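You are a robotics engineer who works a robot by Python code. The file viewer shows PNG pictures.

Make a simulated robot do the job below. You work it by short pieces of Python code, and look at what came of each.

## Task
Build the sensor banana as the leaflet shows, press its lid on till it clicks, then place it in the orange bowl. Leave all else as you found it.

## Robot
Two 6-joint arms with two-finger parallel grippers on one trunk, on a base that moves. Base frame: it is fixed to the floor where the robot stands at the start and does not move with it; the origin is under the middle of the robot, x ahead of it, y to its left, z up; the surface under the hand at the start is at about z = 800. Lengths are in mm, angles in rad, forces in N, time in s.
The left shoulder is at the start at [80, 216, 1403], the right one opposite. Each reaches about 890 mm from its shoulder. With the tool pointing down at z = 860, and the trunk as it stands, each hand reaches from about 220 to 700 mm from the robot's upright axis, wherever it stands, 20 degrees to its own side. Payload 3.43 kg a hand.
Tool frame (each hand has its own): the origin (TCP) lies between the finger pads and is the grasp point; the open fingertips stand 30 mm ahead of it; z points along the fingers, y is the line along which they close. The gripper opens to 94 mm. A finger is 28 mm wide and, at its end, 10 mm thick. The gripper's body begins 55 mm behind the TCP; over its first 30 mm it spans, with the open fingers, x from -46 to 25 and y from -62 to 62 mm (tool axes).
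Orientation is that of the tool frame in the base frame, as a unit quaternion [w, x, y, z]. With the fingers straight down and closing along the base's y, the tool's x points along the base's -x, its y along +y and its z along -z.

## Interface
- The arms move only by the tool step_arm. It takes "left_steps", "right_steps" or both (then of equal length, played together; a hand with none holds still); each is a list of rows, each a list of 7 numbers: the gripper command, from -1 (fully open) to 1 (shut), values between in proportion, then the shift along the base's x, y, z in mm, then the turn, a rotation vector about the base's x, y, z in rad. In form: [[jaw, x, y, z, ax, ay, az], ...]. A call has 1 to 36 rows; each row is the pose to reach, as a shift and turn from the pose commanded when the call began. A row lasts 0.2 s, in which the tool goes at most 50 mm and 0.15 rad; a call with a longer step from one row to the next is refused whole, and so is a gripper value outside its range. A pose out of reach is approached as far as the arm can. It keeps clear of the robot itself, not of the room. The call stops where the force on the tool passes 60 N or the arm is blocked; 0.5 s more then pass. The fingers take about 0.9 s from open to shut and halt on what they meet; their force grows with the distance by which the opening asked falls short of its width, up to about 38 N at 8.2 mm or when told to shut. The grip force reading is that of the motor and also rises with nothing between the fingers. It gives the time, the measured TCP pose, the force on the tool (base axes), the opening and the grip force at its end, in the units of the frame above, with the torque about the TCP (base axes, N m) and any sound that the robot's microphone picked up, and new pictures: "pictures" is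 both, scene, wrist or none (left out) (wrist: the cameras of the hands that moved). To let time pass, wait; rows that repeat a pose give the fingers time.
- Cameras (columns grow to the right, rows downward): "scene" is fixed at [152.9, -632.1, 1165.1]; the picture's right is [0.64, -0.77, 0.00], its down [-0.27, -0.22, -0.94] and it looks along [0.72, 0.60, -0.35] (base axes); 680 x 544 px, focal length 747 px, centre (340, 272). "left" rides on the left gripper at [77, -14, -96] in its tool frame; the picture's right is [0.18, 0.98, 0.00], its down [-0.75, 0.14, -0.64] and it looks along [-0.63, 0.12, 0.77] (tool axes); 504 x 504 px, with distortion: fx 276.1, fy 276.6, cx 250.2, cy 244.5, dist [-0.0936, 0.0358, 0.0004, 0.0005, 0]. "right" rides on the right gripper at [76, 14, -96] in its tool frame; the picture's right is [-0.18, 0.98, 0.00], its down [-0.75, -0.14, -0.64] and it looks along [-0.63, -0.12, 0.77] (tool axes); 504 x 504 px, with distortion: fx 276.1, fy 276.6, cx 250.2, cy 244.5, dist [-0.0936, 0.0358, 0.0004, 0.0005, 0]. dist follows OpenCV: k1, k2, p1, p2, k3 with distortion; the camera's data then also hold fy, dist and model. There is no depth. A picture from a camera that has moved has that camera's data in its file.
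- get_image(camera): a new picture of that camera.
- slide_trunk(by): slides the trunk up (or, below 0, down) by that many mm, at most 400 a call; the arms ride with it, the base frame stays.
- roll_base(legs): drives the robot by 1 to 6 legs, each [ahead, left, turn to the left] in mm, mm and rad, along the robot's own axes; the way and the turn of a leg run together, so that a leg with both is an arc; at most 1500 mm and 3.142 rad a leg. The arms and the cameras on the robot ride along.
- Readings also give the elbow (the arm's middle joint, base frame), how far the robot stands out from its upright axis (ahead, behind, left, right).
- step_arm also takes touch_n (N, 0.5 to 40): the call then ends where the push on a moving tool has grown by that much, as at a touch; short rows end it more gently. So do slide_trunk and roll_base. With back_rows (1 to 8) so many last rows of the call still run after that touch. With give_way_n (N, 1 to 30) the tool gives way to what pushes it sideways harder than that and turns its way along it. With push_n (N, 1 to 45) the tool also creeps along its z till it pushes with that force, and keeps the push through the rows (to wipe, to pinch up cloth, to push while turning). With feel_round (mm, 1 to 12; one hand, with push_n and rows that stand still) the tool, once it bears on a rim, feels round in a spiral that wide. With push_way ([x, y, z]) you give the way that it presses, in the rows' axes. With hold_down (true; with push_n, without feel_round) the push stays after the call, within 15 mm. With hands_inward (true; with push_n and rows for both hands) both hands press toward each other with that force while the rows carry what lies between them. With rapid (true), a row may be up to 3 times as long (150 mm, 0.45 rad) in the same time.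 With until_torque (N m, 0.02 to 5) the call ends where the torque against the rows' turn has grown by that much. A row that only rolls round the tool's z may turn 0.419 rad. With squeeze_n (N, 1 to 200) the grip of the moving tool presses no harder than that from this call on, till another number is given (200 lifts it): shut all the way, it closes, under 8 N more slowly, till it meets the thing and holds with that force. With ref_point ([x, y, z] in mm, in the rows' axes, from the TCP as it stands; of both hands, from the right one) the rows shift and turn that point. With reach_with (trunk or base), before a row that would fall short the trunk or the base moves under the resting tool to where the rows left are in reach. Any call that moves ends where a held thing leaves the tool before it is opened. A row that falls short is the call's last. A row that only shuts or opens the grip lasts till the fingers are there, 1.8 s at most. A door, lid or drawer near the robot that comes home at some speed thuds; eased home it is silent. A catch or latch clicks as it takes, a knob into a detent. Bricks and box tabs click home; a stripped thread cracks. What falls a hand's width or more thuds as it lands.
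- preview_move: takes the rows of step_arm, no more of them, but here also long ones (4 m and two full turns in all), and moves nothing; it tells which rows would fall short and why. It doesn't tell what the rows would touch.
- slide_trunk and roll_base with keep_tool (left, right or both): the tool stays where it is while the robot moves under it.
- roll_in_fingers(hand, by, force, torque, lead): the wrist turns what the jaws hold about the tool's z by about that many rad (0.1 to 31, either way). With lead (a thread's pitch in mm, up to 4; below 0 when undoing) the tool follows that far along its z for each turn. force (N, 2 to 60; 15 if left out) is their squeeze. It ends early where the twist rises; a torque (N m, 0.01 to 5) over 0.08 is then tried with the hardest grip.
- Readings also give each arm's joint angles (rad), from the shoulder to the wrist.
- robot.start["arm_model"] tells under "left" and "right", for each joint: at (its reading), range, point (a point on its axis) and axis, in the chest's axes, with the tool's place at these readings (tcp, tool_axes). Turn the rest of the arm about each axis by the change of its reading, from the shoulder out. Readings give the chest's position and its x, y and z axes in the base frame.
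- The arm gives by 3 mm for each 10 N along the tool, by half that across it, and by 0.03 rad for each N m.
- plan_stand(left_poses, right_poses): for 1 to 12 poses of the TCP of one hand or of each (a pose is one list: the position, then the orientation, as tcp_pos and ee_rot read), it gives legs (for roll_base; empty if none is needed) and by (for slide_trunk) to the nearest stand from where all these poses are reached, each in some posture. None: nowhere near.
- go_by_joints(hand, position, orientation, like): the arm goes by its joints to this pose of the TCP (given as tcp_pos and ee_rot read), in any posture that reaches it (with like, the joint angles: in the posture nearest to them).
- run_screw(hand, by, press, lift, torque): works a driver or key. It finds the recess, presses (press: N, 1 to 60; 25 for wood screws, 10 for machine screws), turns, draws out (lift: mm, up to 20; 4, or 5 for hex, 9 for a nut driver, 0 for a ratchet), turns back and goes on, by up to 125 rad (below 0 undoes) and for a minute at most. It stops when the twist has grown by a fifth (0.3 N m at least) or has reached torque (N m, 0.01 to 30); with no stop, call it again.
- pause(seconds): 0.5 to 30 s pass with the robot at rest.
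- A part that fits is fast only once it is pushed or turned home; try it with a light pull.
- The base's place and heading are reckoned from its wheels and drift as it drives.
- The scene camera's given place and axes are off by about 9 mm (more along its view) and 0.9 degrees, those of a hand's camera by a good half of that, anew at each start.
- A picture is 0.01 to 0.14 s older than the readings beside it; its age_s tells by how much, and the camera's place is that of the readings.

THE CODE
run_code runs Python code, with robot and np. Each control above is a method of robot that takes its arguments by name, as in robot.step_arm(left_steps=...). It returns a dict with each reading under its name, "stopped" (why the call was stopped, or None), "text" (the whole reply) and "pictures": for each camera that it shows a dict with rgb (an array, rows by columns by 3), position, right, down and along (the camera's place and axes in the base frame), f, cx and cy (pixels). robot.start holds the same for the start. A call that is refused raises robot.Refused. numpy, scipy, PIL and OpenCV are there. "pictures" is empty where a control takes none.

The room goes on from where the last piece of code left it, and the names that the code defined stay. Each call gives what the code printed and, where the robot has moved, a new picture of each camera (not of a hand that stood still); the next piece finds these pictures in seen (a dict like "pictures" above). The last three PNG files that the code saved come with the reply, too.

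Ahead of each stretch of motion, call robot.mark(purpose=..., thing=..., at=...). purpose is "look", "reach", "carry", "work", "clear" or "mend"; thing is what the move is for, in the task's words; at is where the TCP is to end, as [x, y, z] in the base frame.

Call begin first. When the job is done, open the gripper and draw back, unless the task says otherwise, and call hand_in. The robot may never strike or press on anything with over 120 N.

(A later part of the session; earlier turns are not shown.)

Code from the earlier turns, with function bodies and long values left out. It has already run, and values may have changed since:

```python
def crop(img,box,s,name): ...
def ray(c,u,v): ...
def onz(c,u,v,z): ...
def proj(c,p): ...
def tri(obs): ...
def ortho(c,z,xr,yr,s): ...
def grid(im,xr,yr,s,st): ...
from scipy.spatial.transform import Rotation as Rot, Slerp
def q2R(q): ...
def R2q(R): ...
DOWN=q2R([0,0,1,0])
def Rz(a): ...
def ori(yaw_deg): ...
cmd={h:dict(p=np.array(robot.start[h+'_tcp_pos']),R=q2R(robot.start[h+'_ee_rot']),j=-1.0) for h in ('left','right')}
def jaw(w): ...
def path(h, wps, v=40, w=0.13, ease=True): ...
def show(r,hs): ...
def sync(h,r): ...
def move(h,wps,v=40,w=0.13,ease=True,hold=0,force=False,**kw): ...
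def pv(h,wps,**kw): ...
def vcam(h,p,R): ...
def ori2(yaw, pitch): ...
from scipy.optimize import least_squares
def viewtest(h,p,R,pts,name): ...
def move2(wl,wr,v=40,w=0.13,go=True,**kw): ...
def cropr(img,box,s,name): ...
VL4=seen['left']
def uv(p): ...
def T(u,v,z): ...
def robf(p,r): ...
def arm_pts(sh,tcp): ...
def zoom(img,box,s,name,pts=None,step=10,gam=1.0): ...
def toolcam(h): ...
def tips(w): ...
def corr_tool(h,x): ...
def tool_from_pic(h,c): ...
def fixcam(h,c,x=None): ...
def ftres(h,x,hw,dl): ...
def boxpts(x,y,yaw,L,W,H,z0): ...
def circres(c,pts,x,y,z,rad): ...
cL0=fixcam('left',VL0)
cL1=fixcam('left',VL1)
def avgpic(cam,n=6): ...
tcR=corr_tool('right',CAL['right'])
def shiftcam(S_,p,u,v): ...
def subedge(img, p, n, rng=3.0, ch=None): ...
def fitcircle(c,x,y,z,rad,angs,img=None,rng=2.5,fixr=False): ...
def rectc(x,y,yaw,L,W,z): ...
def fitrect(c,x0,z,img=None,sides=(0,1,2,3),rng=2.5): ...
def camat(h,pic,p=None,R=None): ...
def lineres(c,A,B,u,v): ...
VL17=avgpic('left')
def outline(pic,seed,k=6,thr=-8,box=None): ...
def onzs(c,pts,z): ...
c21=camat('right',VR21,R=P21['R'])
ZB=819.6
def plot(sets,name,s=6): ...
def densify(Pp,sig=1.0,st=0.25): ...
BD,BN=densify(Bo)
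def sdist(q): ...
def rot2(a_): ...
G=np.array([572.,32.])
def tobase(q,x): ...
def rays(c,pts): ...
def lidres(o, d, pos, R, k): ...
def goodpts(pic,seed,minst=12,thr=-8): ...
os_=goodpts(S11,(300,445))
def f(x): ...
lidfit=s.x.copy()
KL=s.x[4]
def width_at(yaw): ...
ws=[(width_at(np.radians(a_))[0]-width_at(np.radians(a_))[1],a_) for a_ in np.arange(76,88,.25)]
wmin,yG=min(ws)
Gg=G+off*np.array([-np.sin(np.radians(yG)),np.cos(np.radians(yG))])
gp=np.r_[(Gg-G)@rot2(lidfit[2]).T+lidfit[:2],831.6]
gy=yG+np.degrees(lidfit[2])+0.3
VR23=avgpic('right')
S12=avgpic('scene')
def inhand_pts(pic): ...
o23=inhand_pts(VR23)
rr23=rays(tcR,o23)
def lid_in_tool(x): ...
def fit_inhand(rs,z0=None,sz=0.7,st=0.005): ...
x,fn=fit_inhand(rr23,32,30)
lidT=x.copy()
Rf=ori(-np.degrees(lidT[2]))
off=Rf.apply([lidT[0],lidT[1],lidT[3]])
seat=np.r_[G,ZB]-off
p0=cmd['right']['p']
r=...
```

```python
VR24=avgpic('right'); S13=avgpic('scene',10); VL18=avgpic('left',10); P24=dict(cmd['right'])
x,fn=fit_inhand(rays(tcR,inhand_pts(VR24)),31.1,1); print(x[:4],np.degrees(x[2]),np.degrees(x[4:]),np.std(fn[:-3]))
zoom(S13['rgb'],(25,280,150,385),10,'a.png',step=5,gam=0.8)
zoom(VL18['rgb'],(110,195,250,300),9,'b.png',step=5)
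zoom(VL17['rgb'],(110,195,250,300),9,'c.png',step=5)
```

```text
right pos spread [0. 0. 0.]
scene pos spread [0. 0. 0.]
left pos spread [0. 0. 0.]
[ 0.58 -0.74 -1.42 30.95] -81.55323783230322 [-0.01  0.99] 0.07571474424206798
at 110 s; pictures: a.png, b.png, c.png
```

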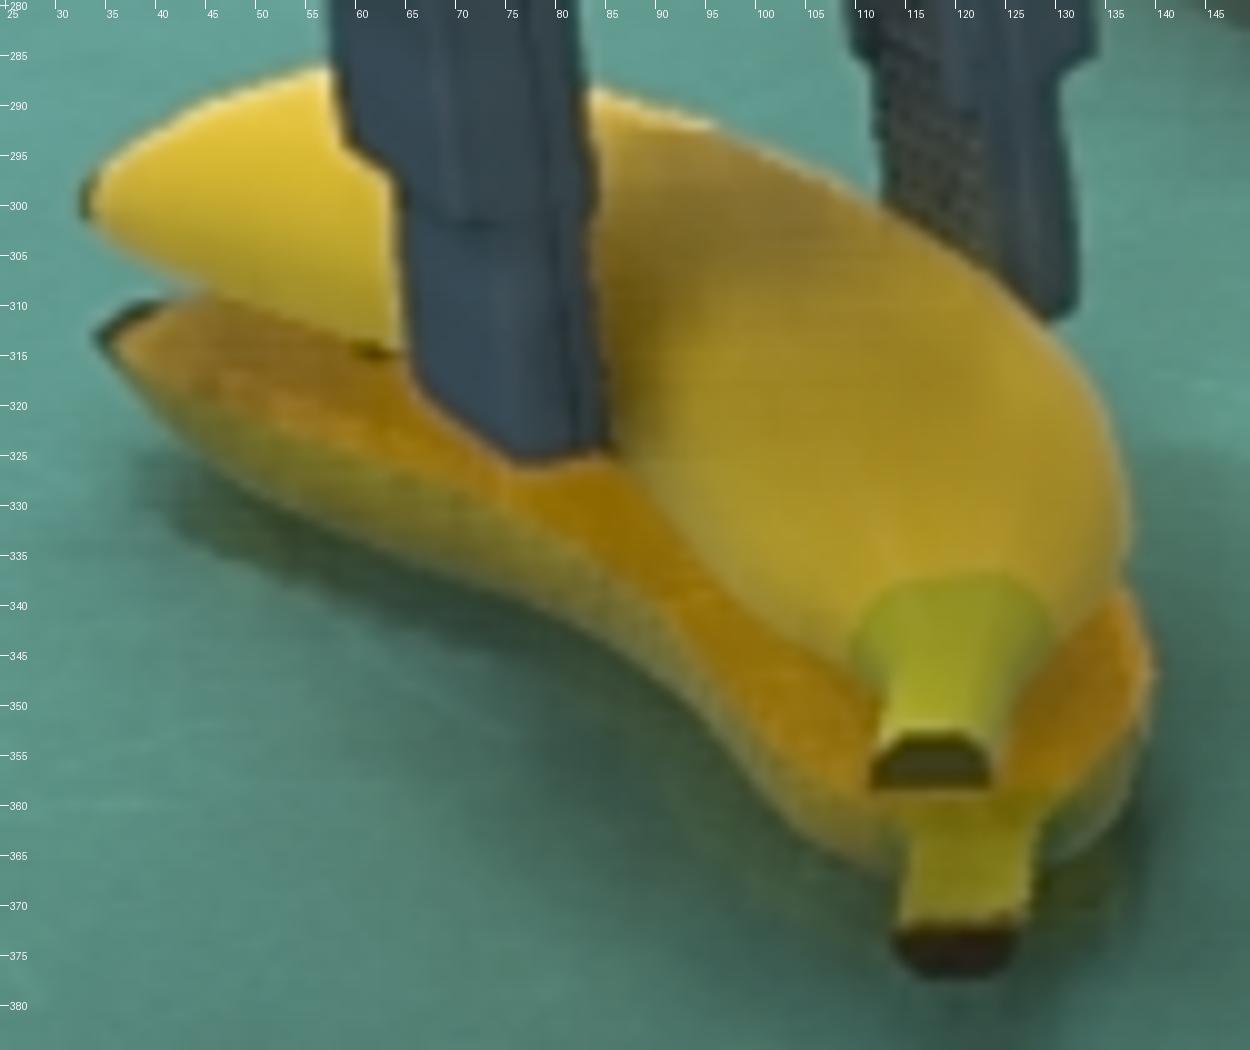

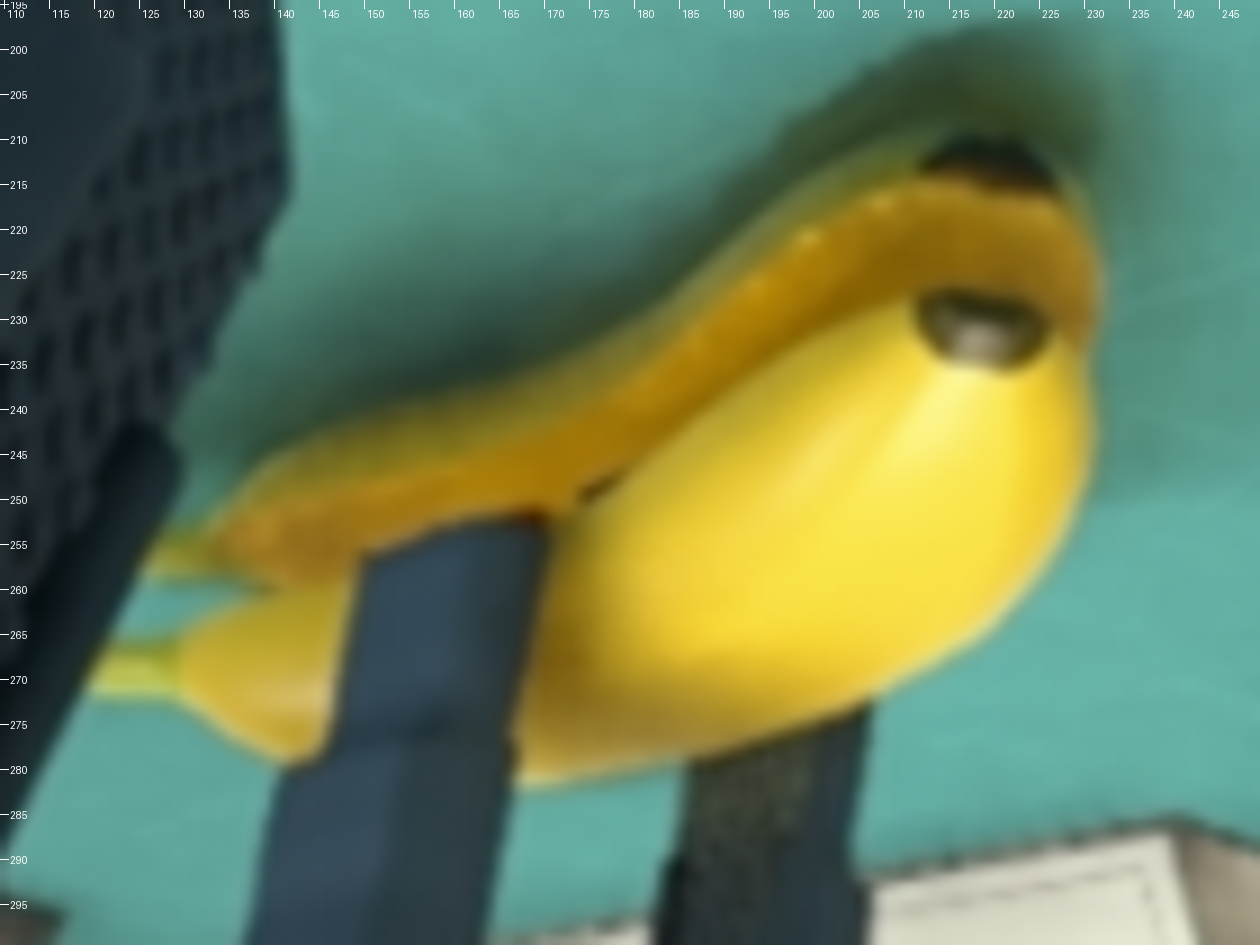

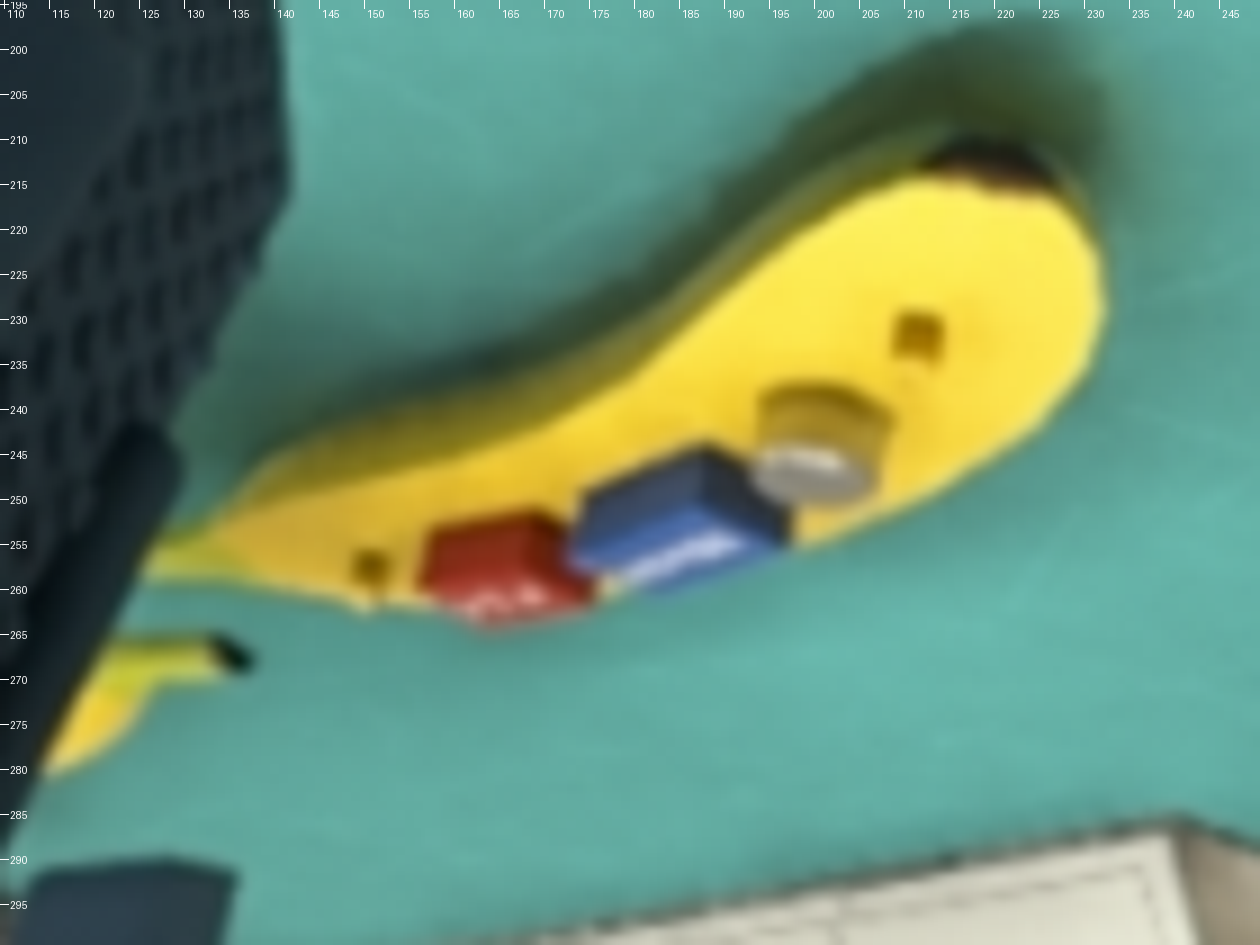

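```python
cl=camat('left',VL18)
stemP=np.r_[onz(c21,240,20.5,ZB)]; tipP=np.r_[onz(c21,316.5,276.5,ZB)]; tipL=onz(c21,321.3,273,ZB); shP=np.array([566,-39.5,ZB]); outL=np.array([589,100,ZB])
print(stemP,tipP,tipL)
def solve_align(feats):
    # feats: (camera, 3D point on the base, its pixel, same feature's pixel on the lid, weights)
    def f(x):
        o=[]
        for c_,Pb,pb,pl,w in feats:
            c2_=shiftcam(c_,Pb,*pb); d=Pb[:2]-G
            Pl=np.r_[G+rot2(x[2])@d+x[:2],Pb[2]+x[3]+x[4]*d[1]]
            o.append((proj(c2_,Pl)[0]-pl)*w)
        return np.r_[np.concatenate(o),x[4]/0.02]
    s=least_squares(f,[0,0,0,15,0],x_scale=[1,1,.01,1,.01]); J=s.jac; print('lid off by',s.x[:2],'turn',np.degrees(s.x[2]),'gap',s.x[3],'pitch',np.degrees(s.x[4]),'res',s.fun,'sd',np.sqrt(np.diag(np.linalg.inv(J.T@J)))*.25*[1,1,57,1,57]); return s.x
al=solve_align([(S13,stemP,(119.95,372.1),(117.6,358.3),np.array([1,1])),(S13,tipL,(33.7,313.2),(32.4,301),np.array([1,.3])),(S13,shP,(140,346),(137.8,332.5),np.array([1,.1])),(cl,tipP,(219.15,214.9),(218.85,228.2),np.array([1,1])),(cl,outL,(232.2,228),(231.5,241.5),np.array([.6,.05]))])
print(proj(cl,[outL,tipP]))
```

```text
[524.36 -66.55 819.6 ] [555.54 134.73 819.6 ] [549.96 132.41 819.6 ]
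lid off by [0.35 0.9 ] turn -0.360057201642499 gap 14.17513935758709 pitch -0.21388486872897308 res [-0.18  0.04 -0.11  0.19  0.24  0.05 -0.06  0.09  0.23 -0.09 -0.19] sd [0.15 0.29 0.1  0.18 0.11]
[[227.8  239.08]
 [222.1  215.66]]
at 110 s; pictures: none, as the robot has not moved
```

```python
p0=cmd['right']['p'].copy(); R0=Rz(-al[2])*cmd['right']['R']; dxy=np.r_[-al[:2],0]
robot.mark(purpose='work',thing='lid',at=list(p0+dxy+[0,0,-14]))
r=move('right',[(p0+dxy+[0,0,-2.5],R0,None),(p0+dxy+[0,0,-16],None,None)],v=1.5,ease=False,touch_n=5)
print(np.array(r['right_tcp_pos'])-p0)
```

```text
t 112.5 stopped: stopped in row 11 (right hand): the force on the tool changed by as much as was asked; the commanded pose now lies on the row's line, as far along as the tool got
right pos [572.7, 32.6, 854.2] rot(deg) [0.25, 0.12, 81.72] F [1.0, 0.1, 1.8] T [0.0, -0.03, 0.0] w 43.3 g 37.6 q [-0.721, 0.653, 0.0, 0.778, 0.005, -1.433, -0.775]
[  1.36   0.07 -11.49]
at 113 s; pictures: scene, right
```

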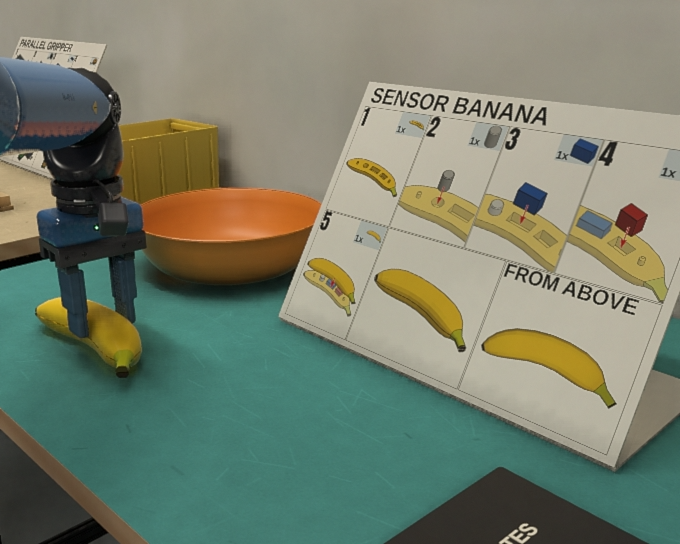

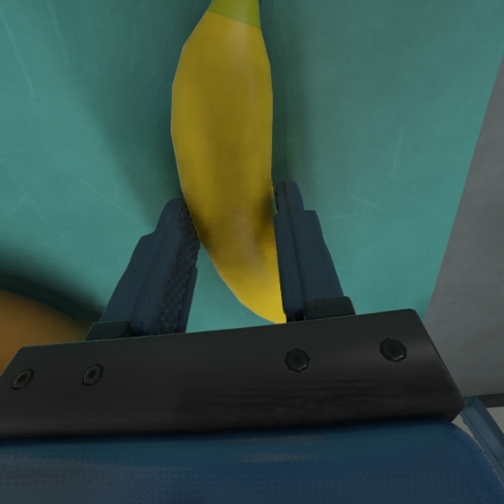

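```python
S14=avgpic('scene',10); VL19=avgpic('left',10)
zoom(S14['rgb'],(25,280,150,385),10,'a.png',step=5,gam=0.8)
zoom(VL19['rgb'],(110,195,250,300),9,'b.png',step=5)
print(r['text'])
```

```text
scene pos spread [0. 0. 0.]
left pos spread [0. 0. 0.]
time: 112.5
left_tcp_pos: [500.4, 234.3, 899.7]
left_ee_rot: [0.191, 0.471, 0.855, -0.105]
left_force: [0.3, 0.1, -0.1]
left_ft_torque: [0.06, 0.0, 0.0]
left_gripper_width: 93.9
left_grip_force: 0.2
left_joint angles: [0.632, -0.014, 0.0, 1.841, 0.452, -1.801, -1.461]
left_elbow: [187.1, 136.4, 1041.2]
right_tcp_pos: [572.7, 32.6, 854.2]
right_ee_rot: [-0.001, -0.654, 0.756, 0.002]
right_force: [1.0, 0.1, 1.8]
right_ft_torque: [0.0, -0.03, 0.0]
right_gripper_width: 43.3
right_grip_force: 37.6
right_joint angles: [-0.721, 0.653, 0.0, 0.778, 0.005, -1.433, -0.775]
right_elbow: [325.8, -155.2, 1139.5]
right joints allow a turn about the tool's z of: [3.665, -2.094]
trunk travel left (down, up): [-736.0, 104.0]
robot x, y, heading: [64.8, -87.1, -0.07]
stands out: [554.0, 380.0, 484.0, 370.0]
chest position: [63.6, -86.8, 1404.6]
chest axes: [[0.9976, -0.0688, -0.0001], [0.0688, 0.9976, -0.0001], [0.0001, 0.0001, 1.0]]
stopped in row 11 (right hand): the force on the tool changed by as much as was asked; the commanded pose now lies on the row's line, as far along as the tool got
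at 113 s; pictures: a.png, b.png
```

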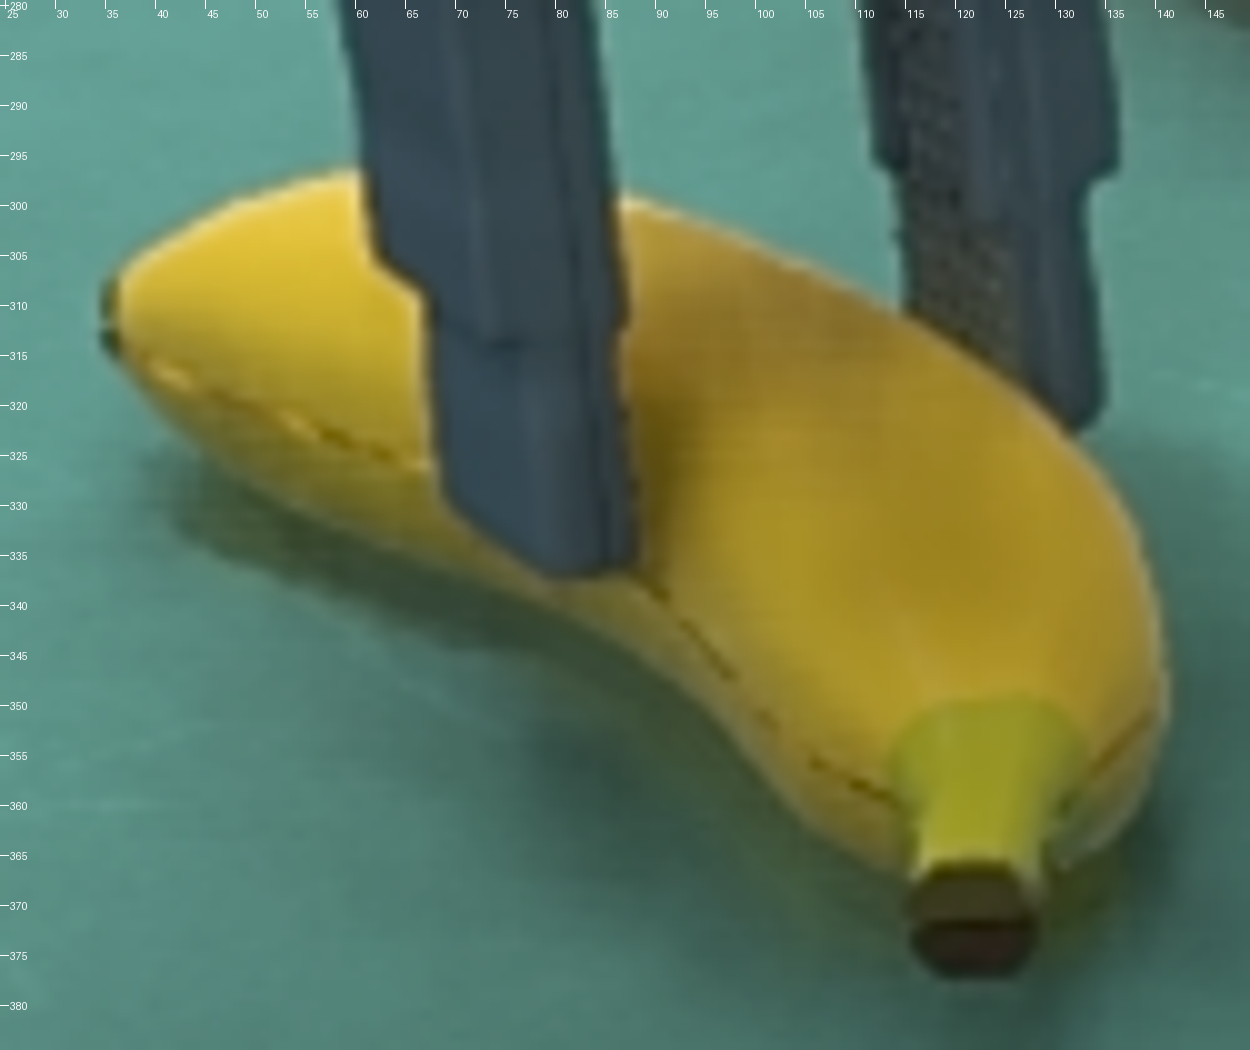

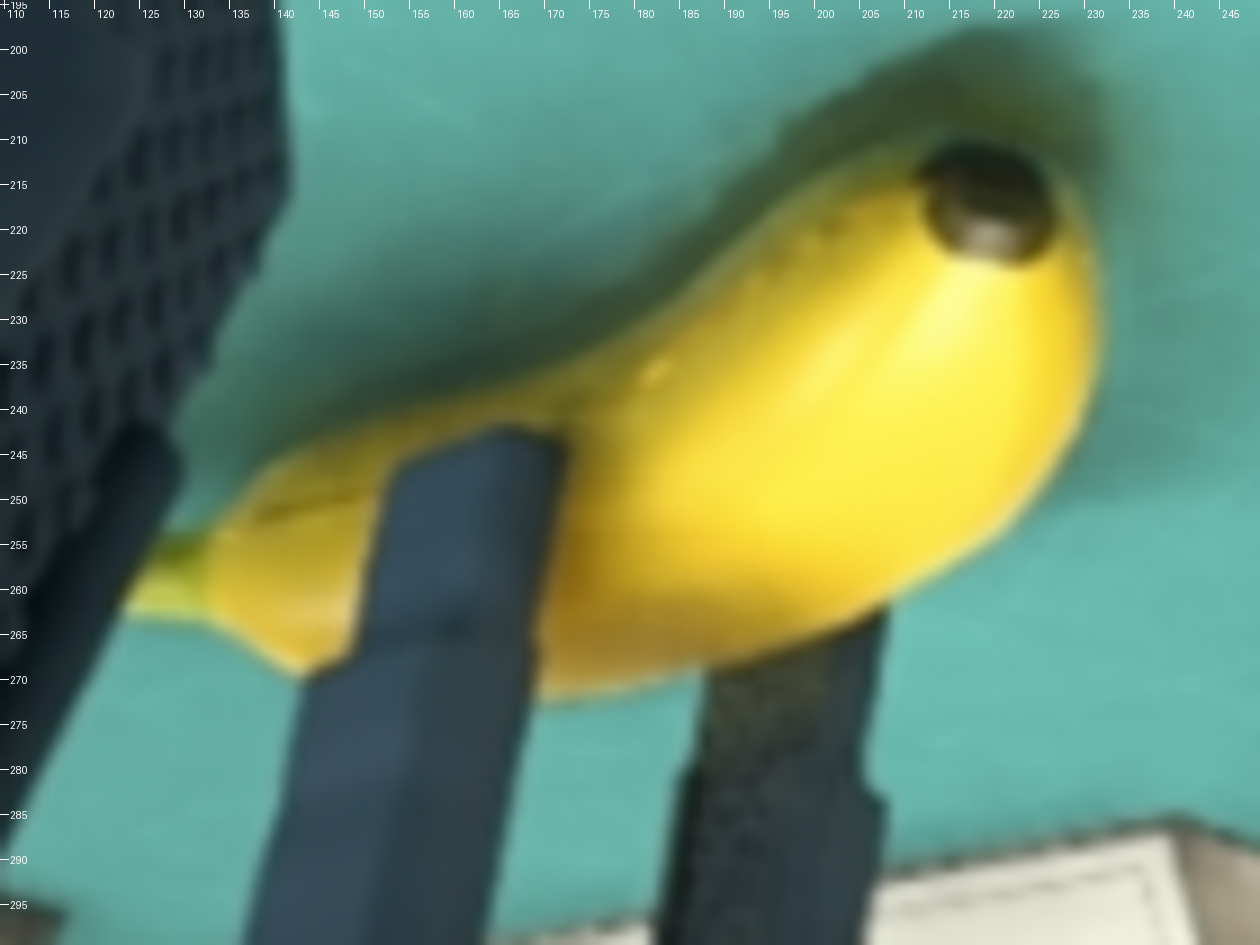

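```python
robot.mark(purpose='work',thing='lid',at=[571,32,851])
r=robot.step_arm(right_steps=[[1.0,0,0,0,0,0,0]]*8,push_n=25)
print(r['text'])
```

```text
time: 114.5
left_tcp_pos: [498.9, 234.3, 901.4]
left_ee_rot: [0.192, 0.472, 0.854, -0.103]
left_force: [-0.3, -0.5, 0.8]
left_mean force: [0.03, 0.01, 0.05]
left_ft_torque: [0.01, 0.0, -0.02]
left_gripper_width: 93.9
left_grip_force: 0.0
left_joint angles: [0.632, -0.014, 0.0, 1.841, 0.452, -1.799, -1.463]
left_elbow: [187.1, 136.4, 1041.2]
right_tcp_pos: [572.9, 32.6, 851.8]
right_ee_rot: [-0.001, -0.654, 0.756, 0.003]
right_force: [-3.7, -3.7, 24.9]
right_mean force: [-2.46, -3.66, 20.77]
right_ft_torque: [-0.05, 0.25, 0.06]
right_gripper_width: 43.3
right_grip_force: 37.6
right_joint angles: [-0.721, 0.67, 0.0, 0.74, 0.007, -1.414, -0.777]
right_elbow: [329.1, -155.5, 1141.4]
right joints allow a turn about the tool's z of: [3.665, -2.094]
trunk travel left (down, up): [-736.0, 104.0]
robot x, y, heading: [64.8, -87.1, -0.07]
stands out: [554.0, 380.0, 483.0, 370.0]
chest position: [60.8, -89.2, 1405.0]
chest axes: [[0.9976, -0.0688, 0.0024], [0.0688, 0.9976, 0.0012], [-0.0025, -0.001, 1.0]]
heard: snap
at 114 s; pictures: scene
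```

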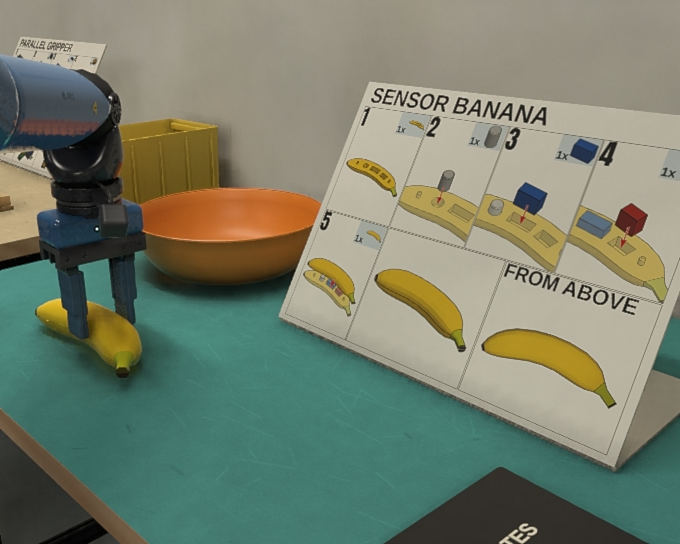

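```python
RP=r
S15=avgpic('scene',10); VL20=avgpic('left',10)
zoom(S15['rgb'],(25,280,150,385),10,'a.png',step=5,gam=0.8)
zoom(VL20['rgb'],(110,195,250,300),9,'b.png',step=5)
cL4=fixcam('left',VL4); c20=camat('left',VL20)
rimA=[(cL4,132.5,95),(cL4,150,40),(cL4,185,0),(cL4,145,155),(cL4,200,206),(cL4,270,222),(cL4,335,208),(cL4,390,160),(cL4,409,97),(cL4,392,38),(cL4,362,0),(cL1,191,305),(cL1,215,270),(cL1,290,249),(cL0,2,239),(cL0,128,268),(cL0,160,292),(cL0,181,325)]
s=least_squares(lambda x:[np.linalg.norm(onz(c_,u,v,x[2])[:2]-x[:2])-x[3] for c_,u,v in rimA],[820,110,870,130]); print(s.x,s.fun); bowl0=s.x
zoom(VL17['rgb'],(265,245,485,350),6,'c.png',step=10)
```

```text
scene pos spread [0. 0. 0.]
left pos spread [0. 0. 0.]
[818.64 140.41 879.83 135.19] [-0.53 -0.51  0.44  0.85 -0.57 -0.97  0.82  0.22  0.45 -0.15  1.19 -0.37
  1.01 -1.84  0.92  0.86 -0.28 -1.53]
at 114 s; pictures: a.png, b.png, c.png
```

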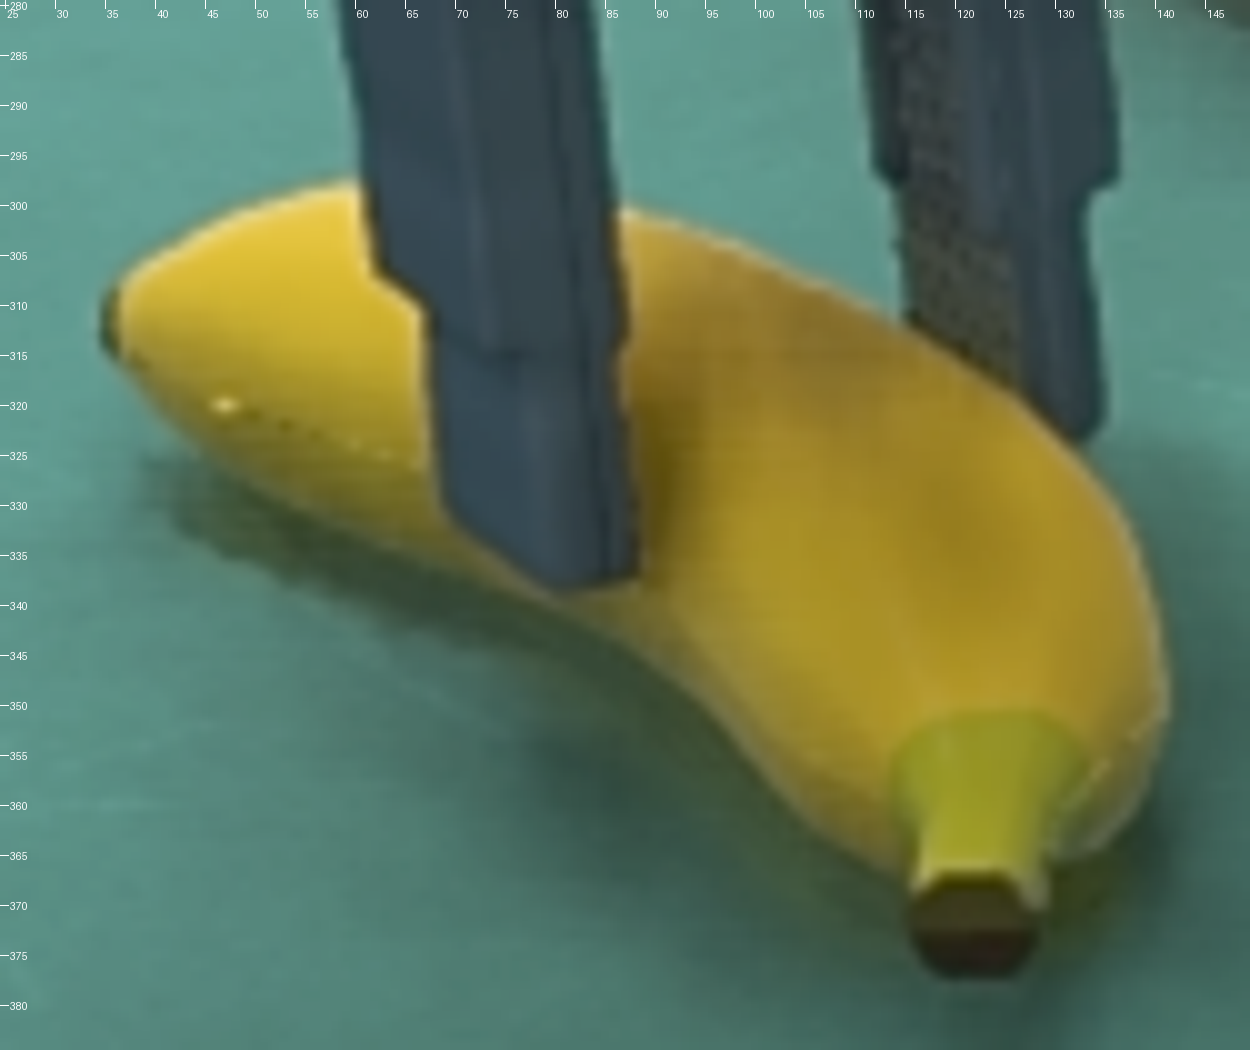

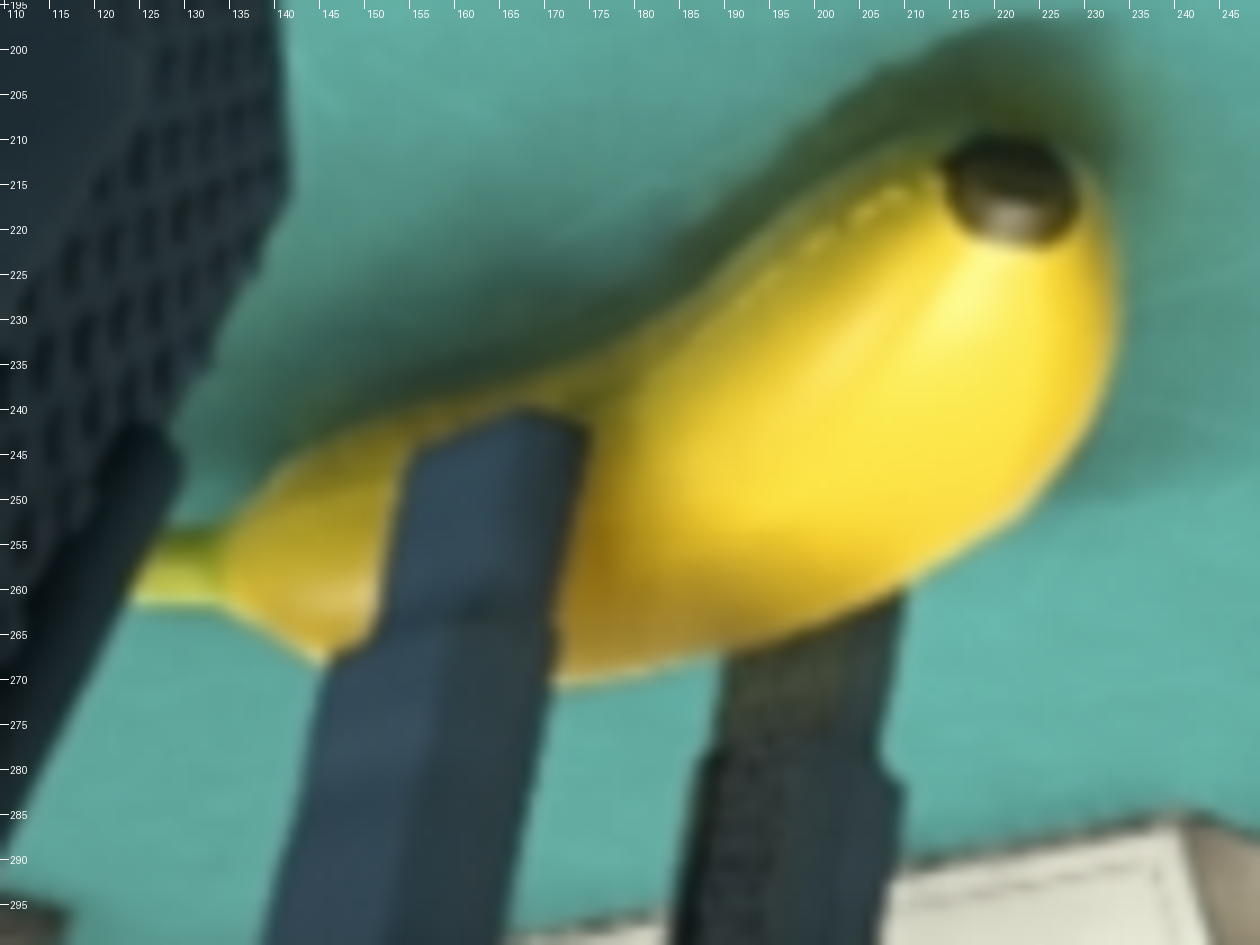

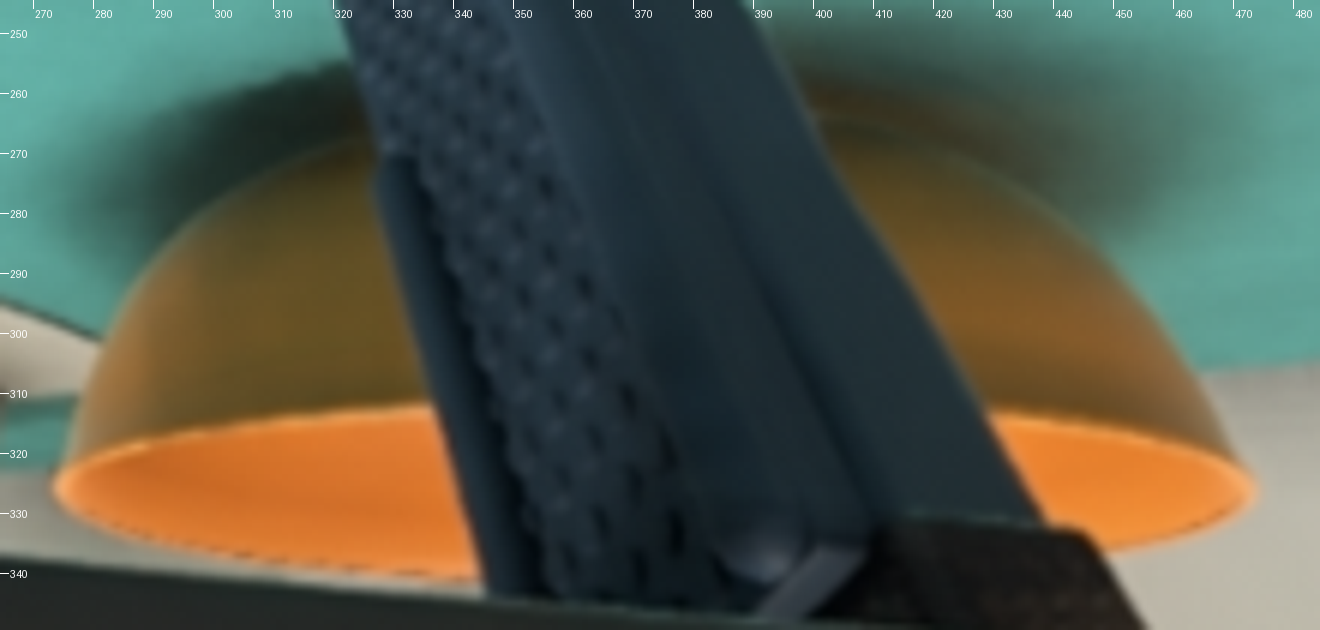

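```python
robot.mark(purpose='work',thing='lid (light pull)',at=[572,32,864])
rows=[[1.0,0,0,dz,0,0,0] for dz in (4,8,12,16,20)]
r=robot.step_arm(right_steps=rows); sync('right',r); cmd['right']['j']=1.0; show(r,['right']); print([l for l in r['text'].split('\n') if 'heard' in l])
S16=avgpic('scene',6); VL21=avgpic('left',6)
zoom(S16['rgb'],(25,270,150,385),9,'a.png',step=5,gam=0.8)
zoom(VL21['rgb'],(110,195,250,300),9,'b.png',step=5)
```

```text
t 115.8 stopped: None
right pos [572.5, 32.0, 861.0] rot(deg) [0.12, 0.12, 81.72] F [-0.1, 0.0, -1.7] T [-0.01, 0.01, 0.03] w 43.3 g 37.9 q [-0.723, 0.641, 0.0, 0.827, 0.003, -1.47, -0.773]
[]
scene pos spread [0. 0. 0.]
left pos spread [0. 0. 0.]
at 116 s; pictures: scene, right, a.png, b.png
```

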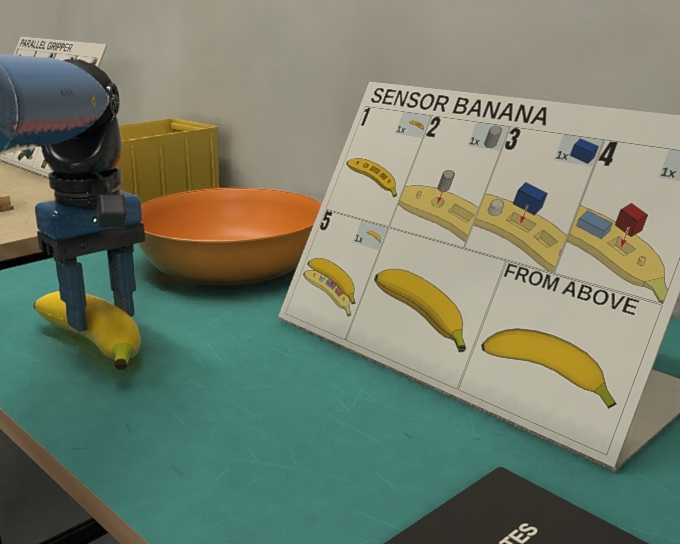

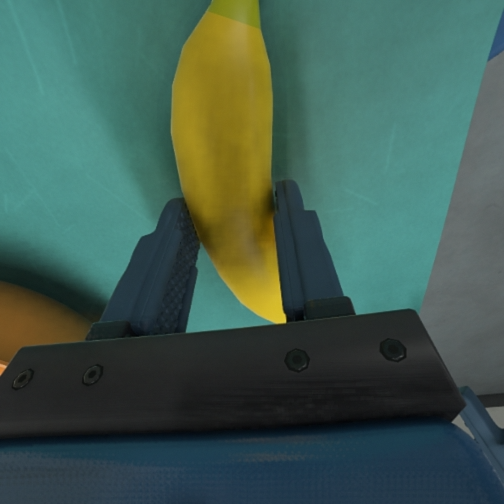

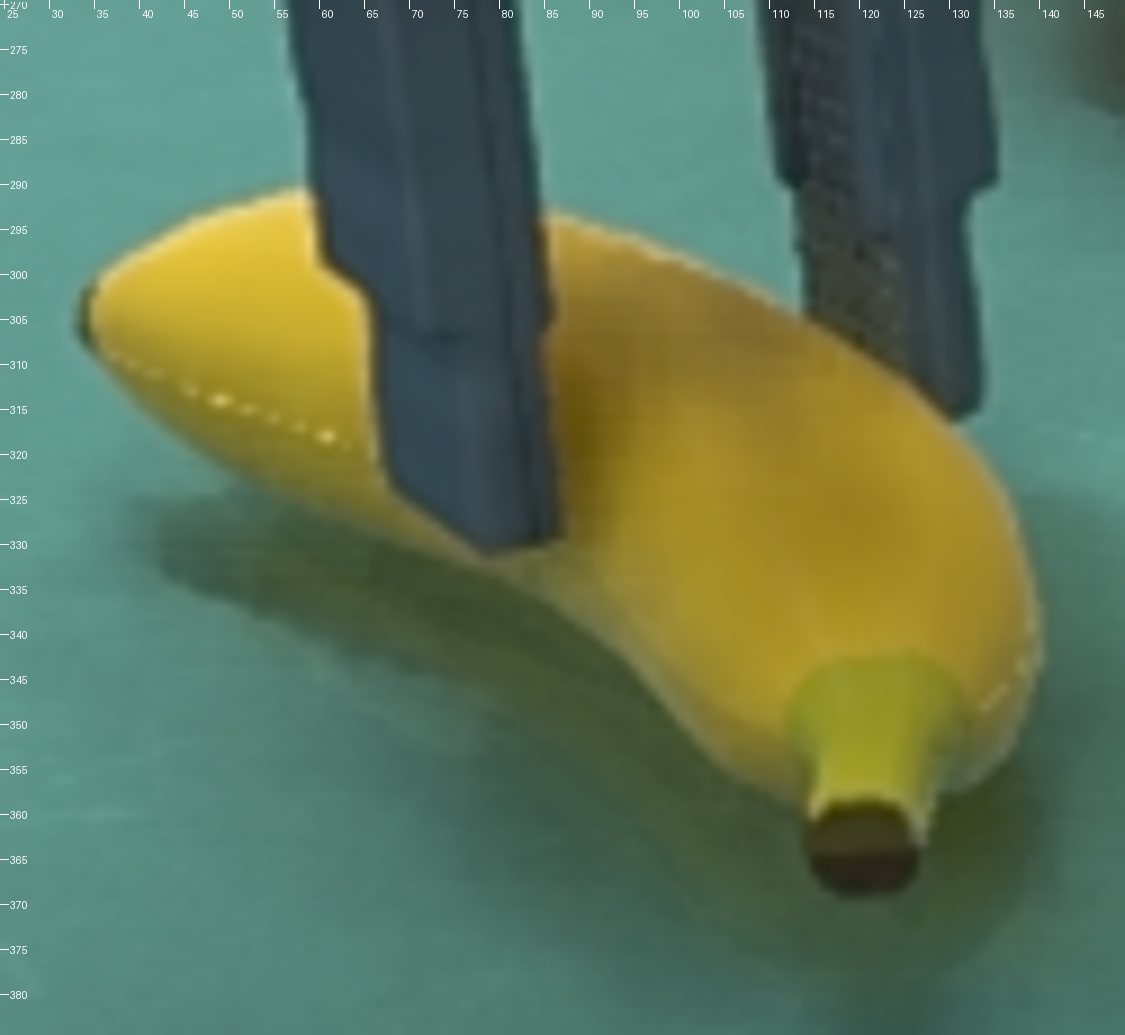

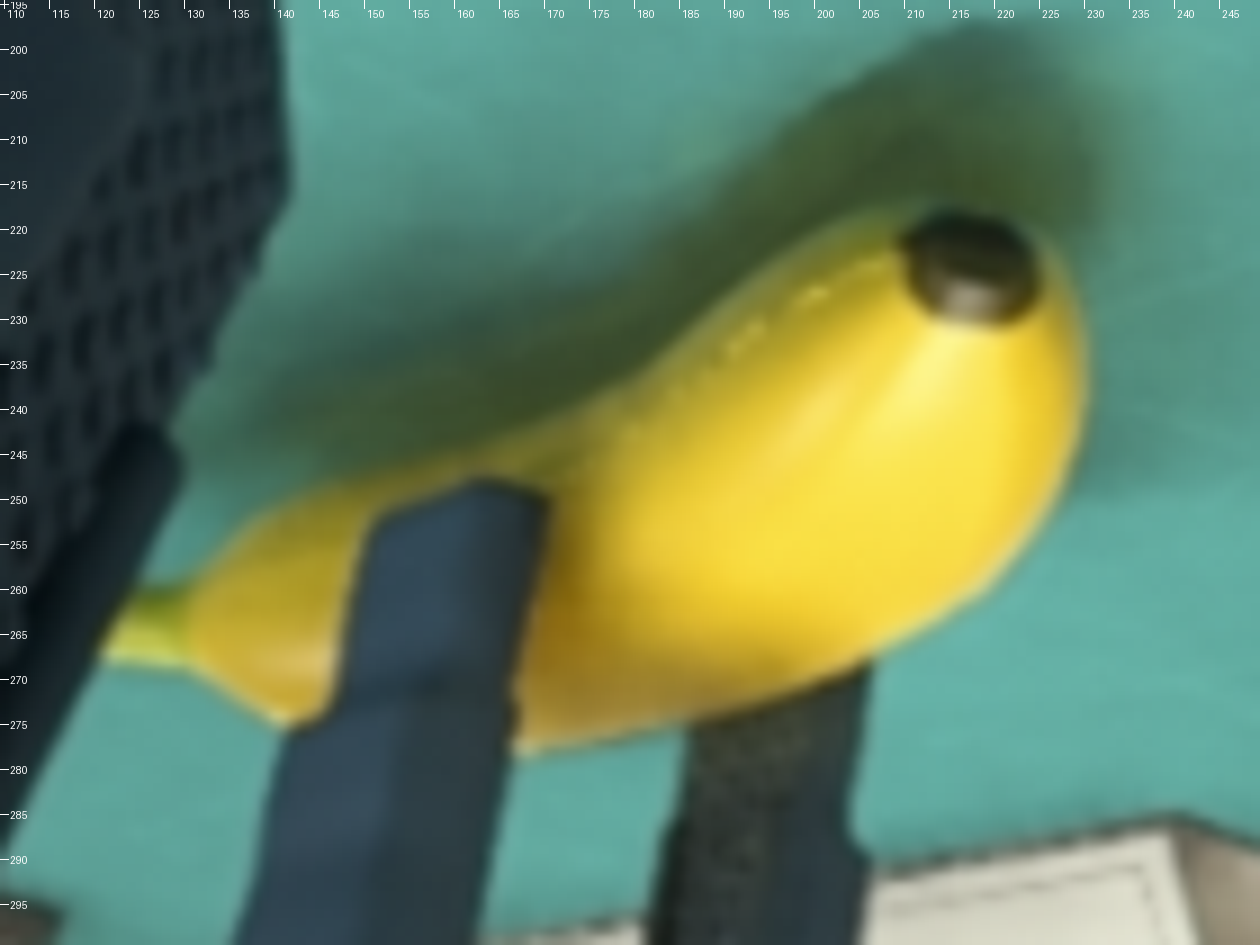

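```python
robot.mark(purpose='carry',thing='sensor banana',at=[848,113,865])
r=move('right',[([580,37,890],None,None),([607,50,912],None,None)],v=25)
if r and not r['stopped']:
    x0,y0,h0=r['robot x, y, heading']; turn=np.radians(25)-h0
    d=rot2(-(h0+turn/2))@(np.array([122,160])-[x0,y0])*(turn/2)/np.sin(turn/2); print(d,turn)
    r=robot.roll_base(legs=[[float(d[0]),float(d[1]),float(turn)]],keep_tool='right'); sync('right',r); sync('left',r); show(r,['left','right'])
    print(r['robot x, y, heading'],r['chest position'],[l for l in r['text'].split('\n') if 'heard' in l])
```

```text
t 116.9 stopped: None
right pos [607.5, 51.2, 912.3] rot(deg) [0.25, 0.25, 81.72] F [-0.5, -0.4, -1.6] T [-0.02, -0.03, 0.02] w 43.3 g 37.9 q [-0.712, 0.787, 0.0, 0.723, 0.003, -1.513, -0.784]
[102.32 234.95] 0.5063323129985824
t 122.8 stopped: None
left pos [347.6, 650.6, 901.1] rot(deg) [-6.19, -24.63, -28.6] F [0.5, -0.1, 1.3] T [-0.03, 0.0, -0.04] w 93.9 g 0.0 q [0.632, -0.014, 0.0, 1.841, 0.452, -1.801, -1.461]
right pos [606.6, 47.1, 912.6] rot(deg) [0.25, 0.25, 81.24] F [0.1, 0.0, -1.6] T [0.0, 0.03, 0.03] w 43.3 g 37.4 q [0.278, -0.054, 0.0, 1.986, 0.002, -1.934, -1.262]
[121.5, 158.9, 0.435] [120.2, 158.3, 1405.1] []
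at 123 s; pictures: scene, right, left
```

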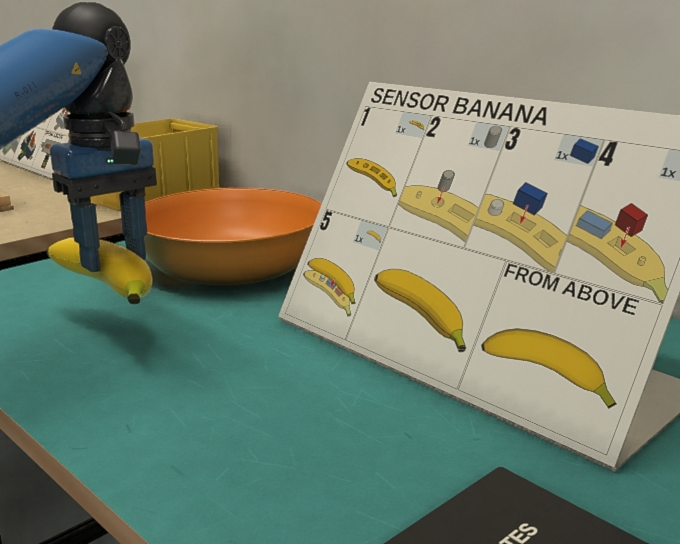

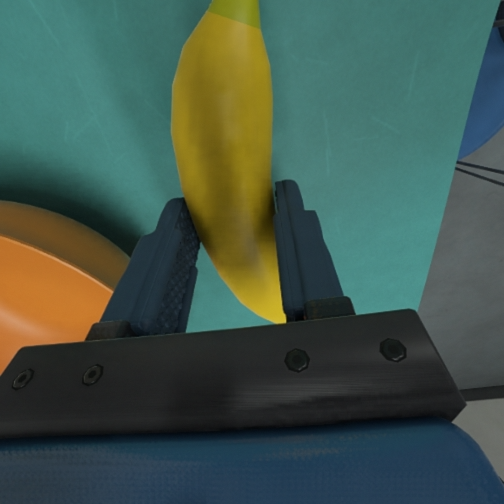

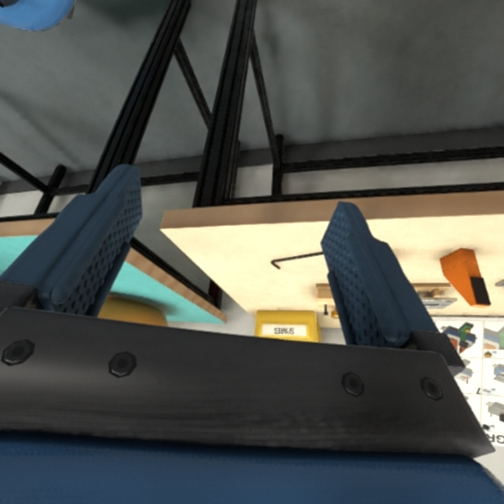

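```python
cr=camat('right',seen['right']); print([round(float(np.linalg.norm(onz(cr,u,v,880)[:2]-[841,116])),1) for u,v in [(2,235),(50,252),(100,281),(113,292)]])
robot.mark(purpose='carry',thing='sensor banana',at=[845,112,948])
r=move('right',[([668,66,942],None,None),([720,80,952],None,None),([845,112,948],ori(81.5),None)],v=28)
```

```text
[138.2, 139.0, 136.5, 134.4]
t 125.5 stopped: None
right pos [844.4, 112.7, 947.3] rot(deg) [-0.25, -0.12, 81.24] F [-0.5, -0.2, -0.9] T [-0.01, 0.0, 0.02] w 43.3 g 38.1 q [0.229, 0.665, 0.0, 1.056, -0.003, -1.717, -1.215]
at 125 s; pictures: scene, right
```

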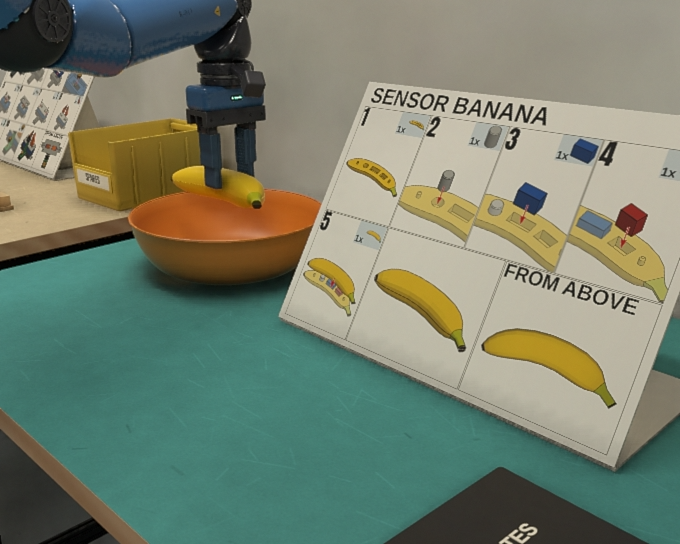

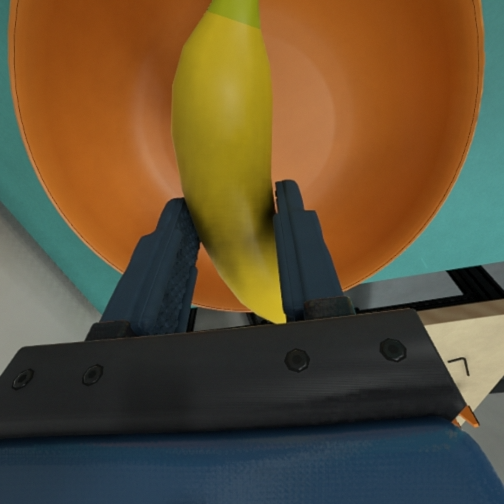

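```python
pic=seen['right']; cr=camat('right',pic); Lum=pic['rgb'][...,0].astype(np.float32)
pts=[]
for u,v in [(9,50),(14,110),(45,195),(90,250),(118,271),(215,309),(355,286),(400,252),(450,190),(480,110),(485,50)]:
    n=np.array([u-247,v-90.]); n/=np.linalg.norm(n); pts.append(subedge(Lum,np.array([u,v],float),n,5)[0])
s=least_squares(lambda x:np.r_[circres(cr,pts,x[0],x[1],x[2],x[3]),(x[3]-135.5)/1],[841,116,880,135],loss='soft_l1'); print(s.x,s.fun); bc=s.x
tgt=np.array([bc[0]+9,bc[1]-4,0])
pv('right',[(tgt+[0,0,855],None,None)])
if np.linalg.norm(bc[:2]-[841,116])<20:
    robot.mark(purpose='carry',thing='sensor banana',at=list(tgt+[0,0,862]))
    r=move('right',[(tgt+[0,0,925],None,None),(tgt+[0,0,888],None,None)],v=22)
    if r and not r['stopped']:
        pz=tgt.copy(); Rz0=cmd['right']['R']
        r=move('right',[(tgt+[0,0,852],None,None)],v=3.5,ease=False,touch_n=2.5)
```

```text
[839.91 113.45 880.34 135.48] [-0.81 -0.88  0.91  0.41  0.35 -0.1  -0.63 -0.3  -0.01  0.42  0.46 -0.02]
4 every row is in reach
t 126.7 stopped: None
right pos [847.4, 110.2, 888.1] rot(deg) [-0.12, 0.0, 81.24] F [0.3, -0.2, -1.1] T [0.01, 0.01, 0.01] w 43.3 g 38.7 q [0.234, 0.698, 0.0, 0.813, -0.002, -1.508, -1.218]
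t 129.4 stopped: stopped in row 11 (right hand): the force on the tool changed by as much as was asked; the commanded pose now lies on the row's line, as far along as the tool got
right pos [847.3, 110.9, 858.2] rot(deg) [-0.12, 0.0, 81.24] F [0.3, -0.4, -0.1] T [-0.05, 0.03, -0.01] w 43.3 g 38.1 q [0.234, 0.737, 0.0, 0.642, -0.003, -1.377, -1.218]
at 129 s; pictures: scene, right
```

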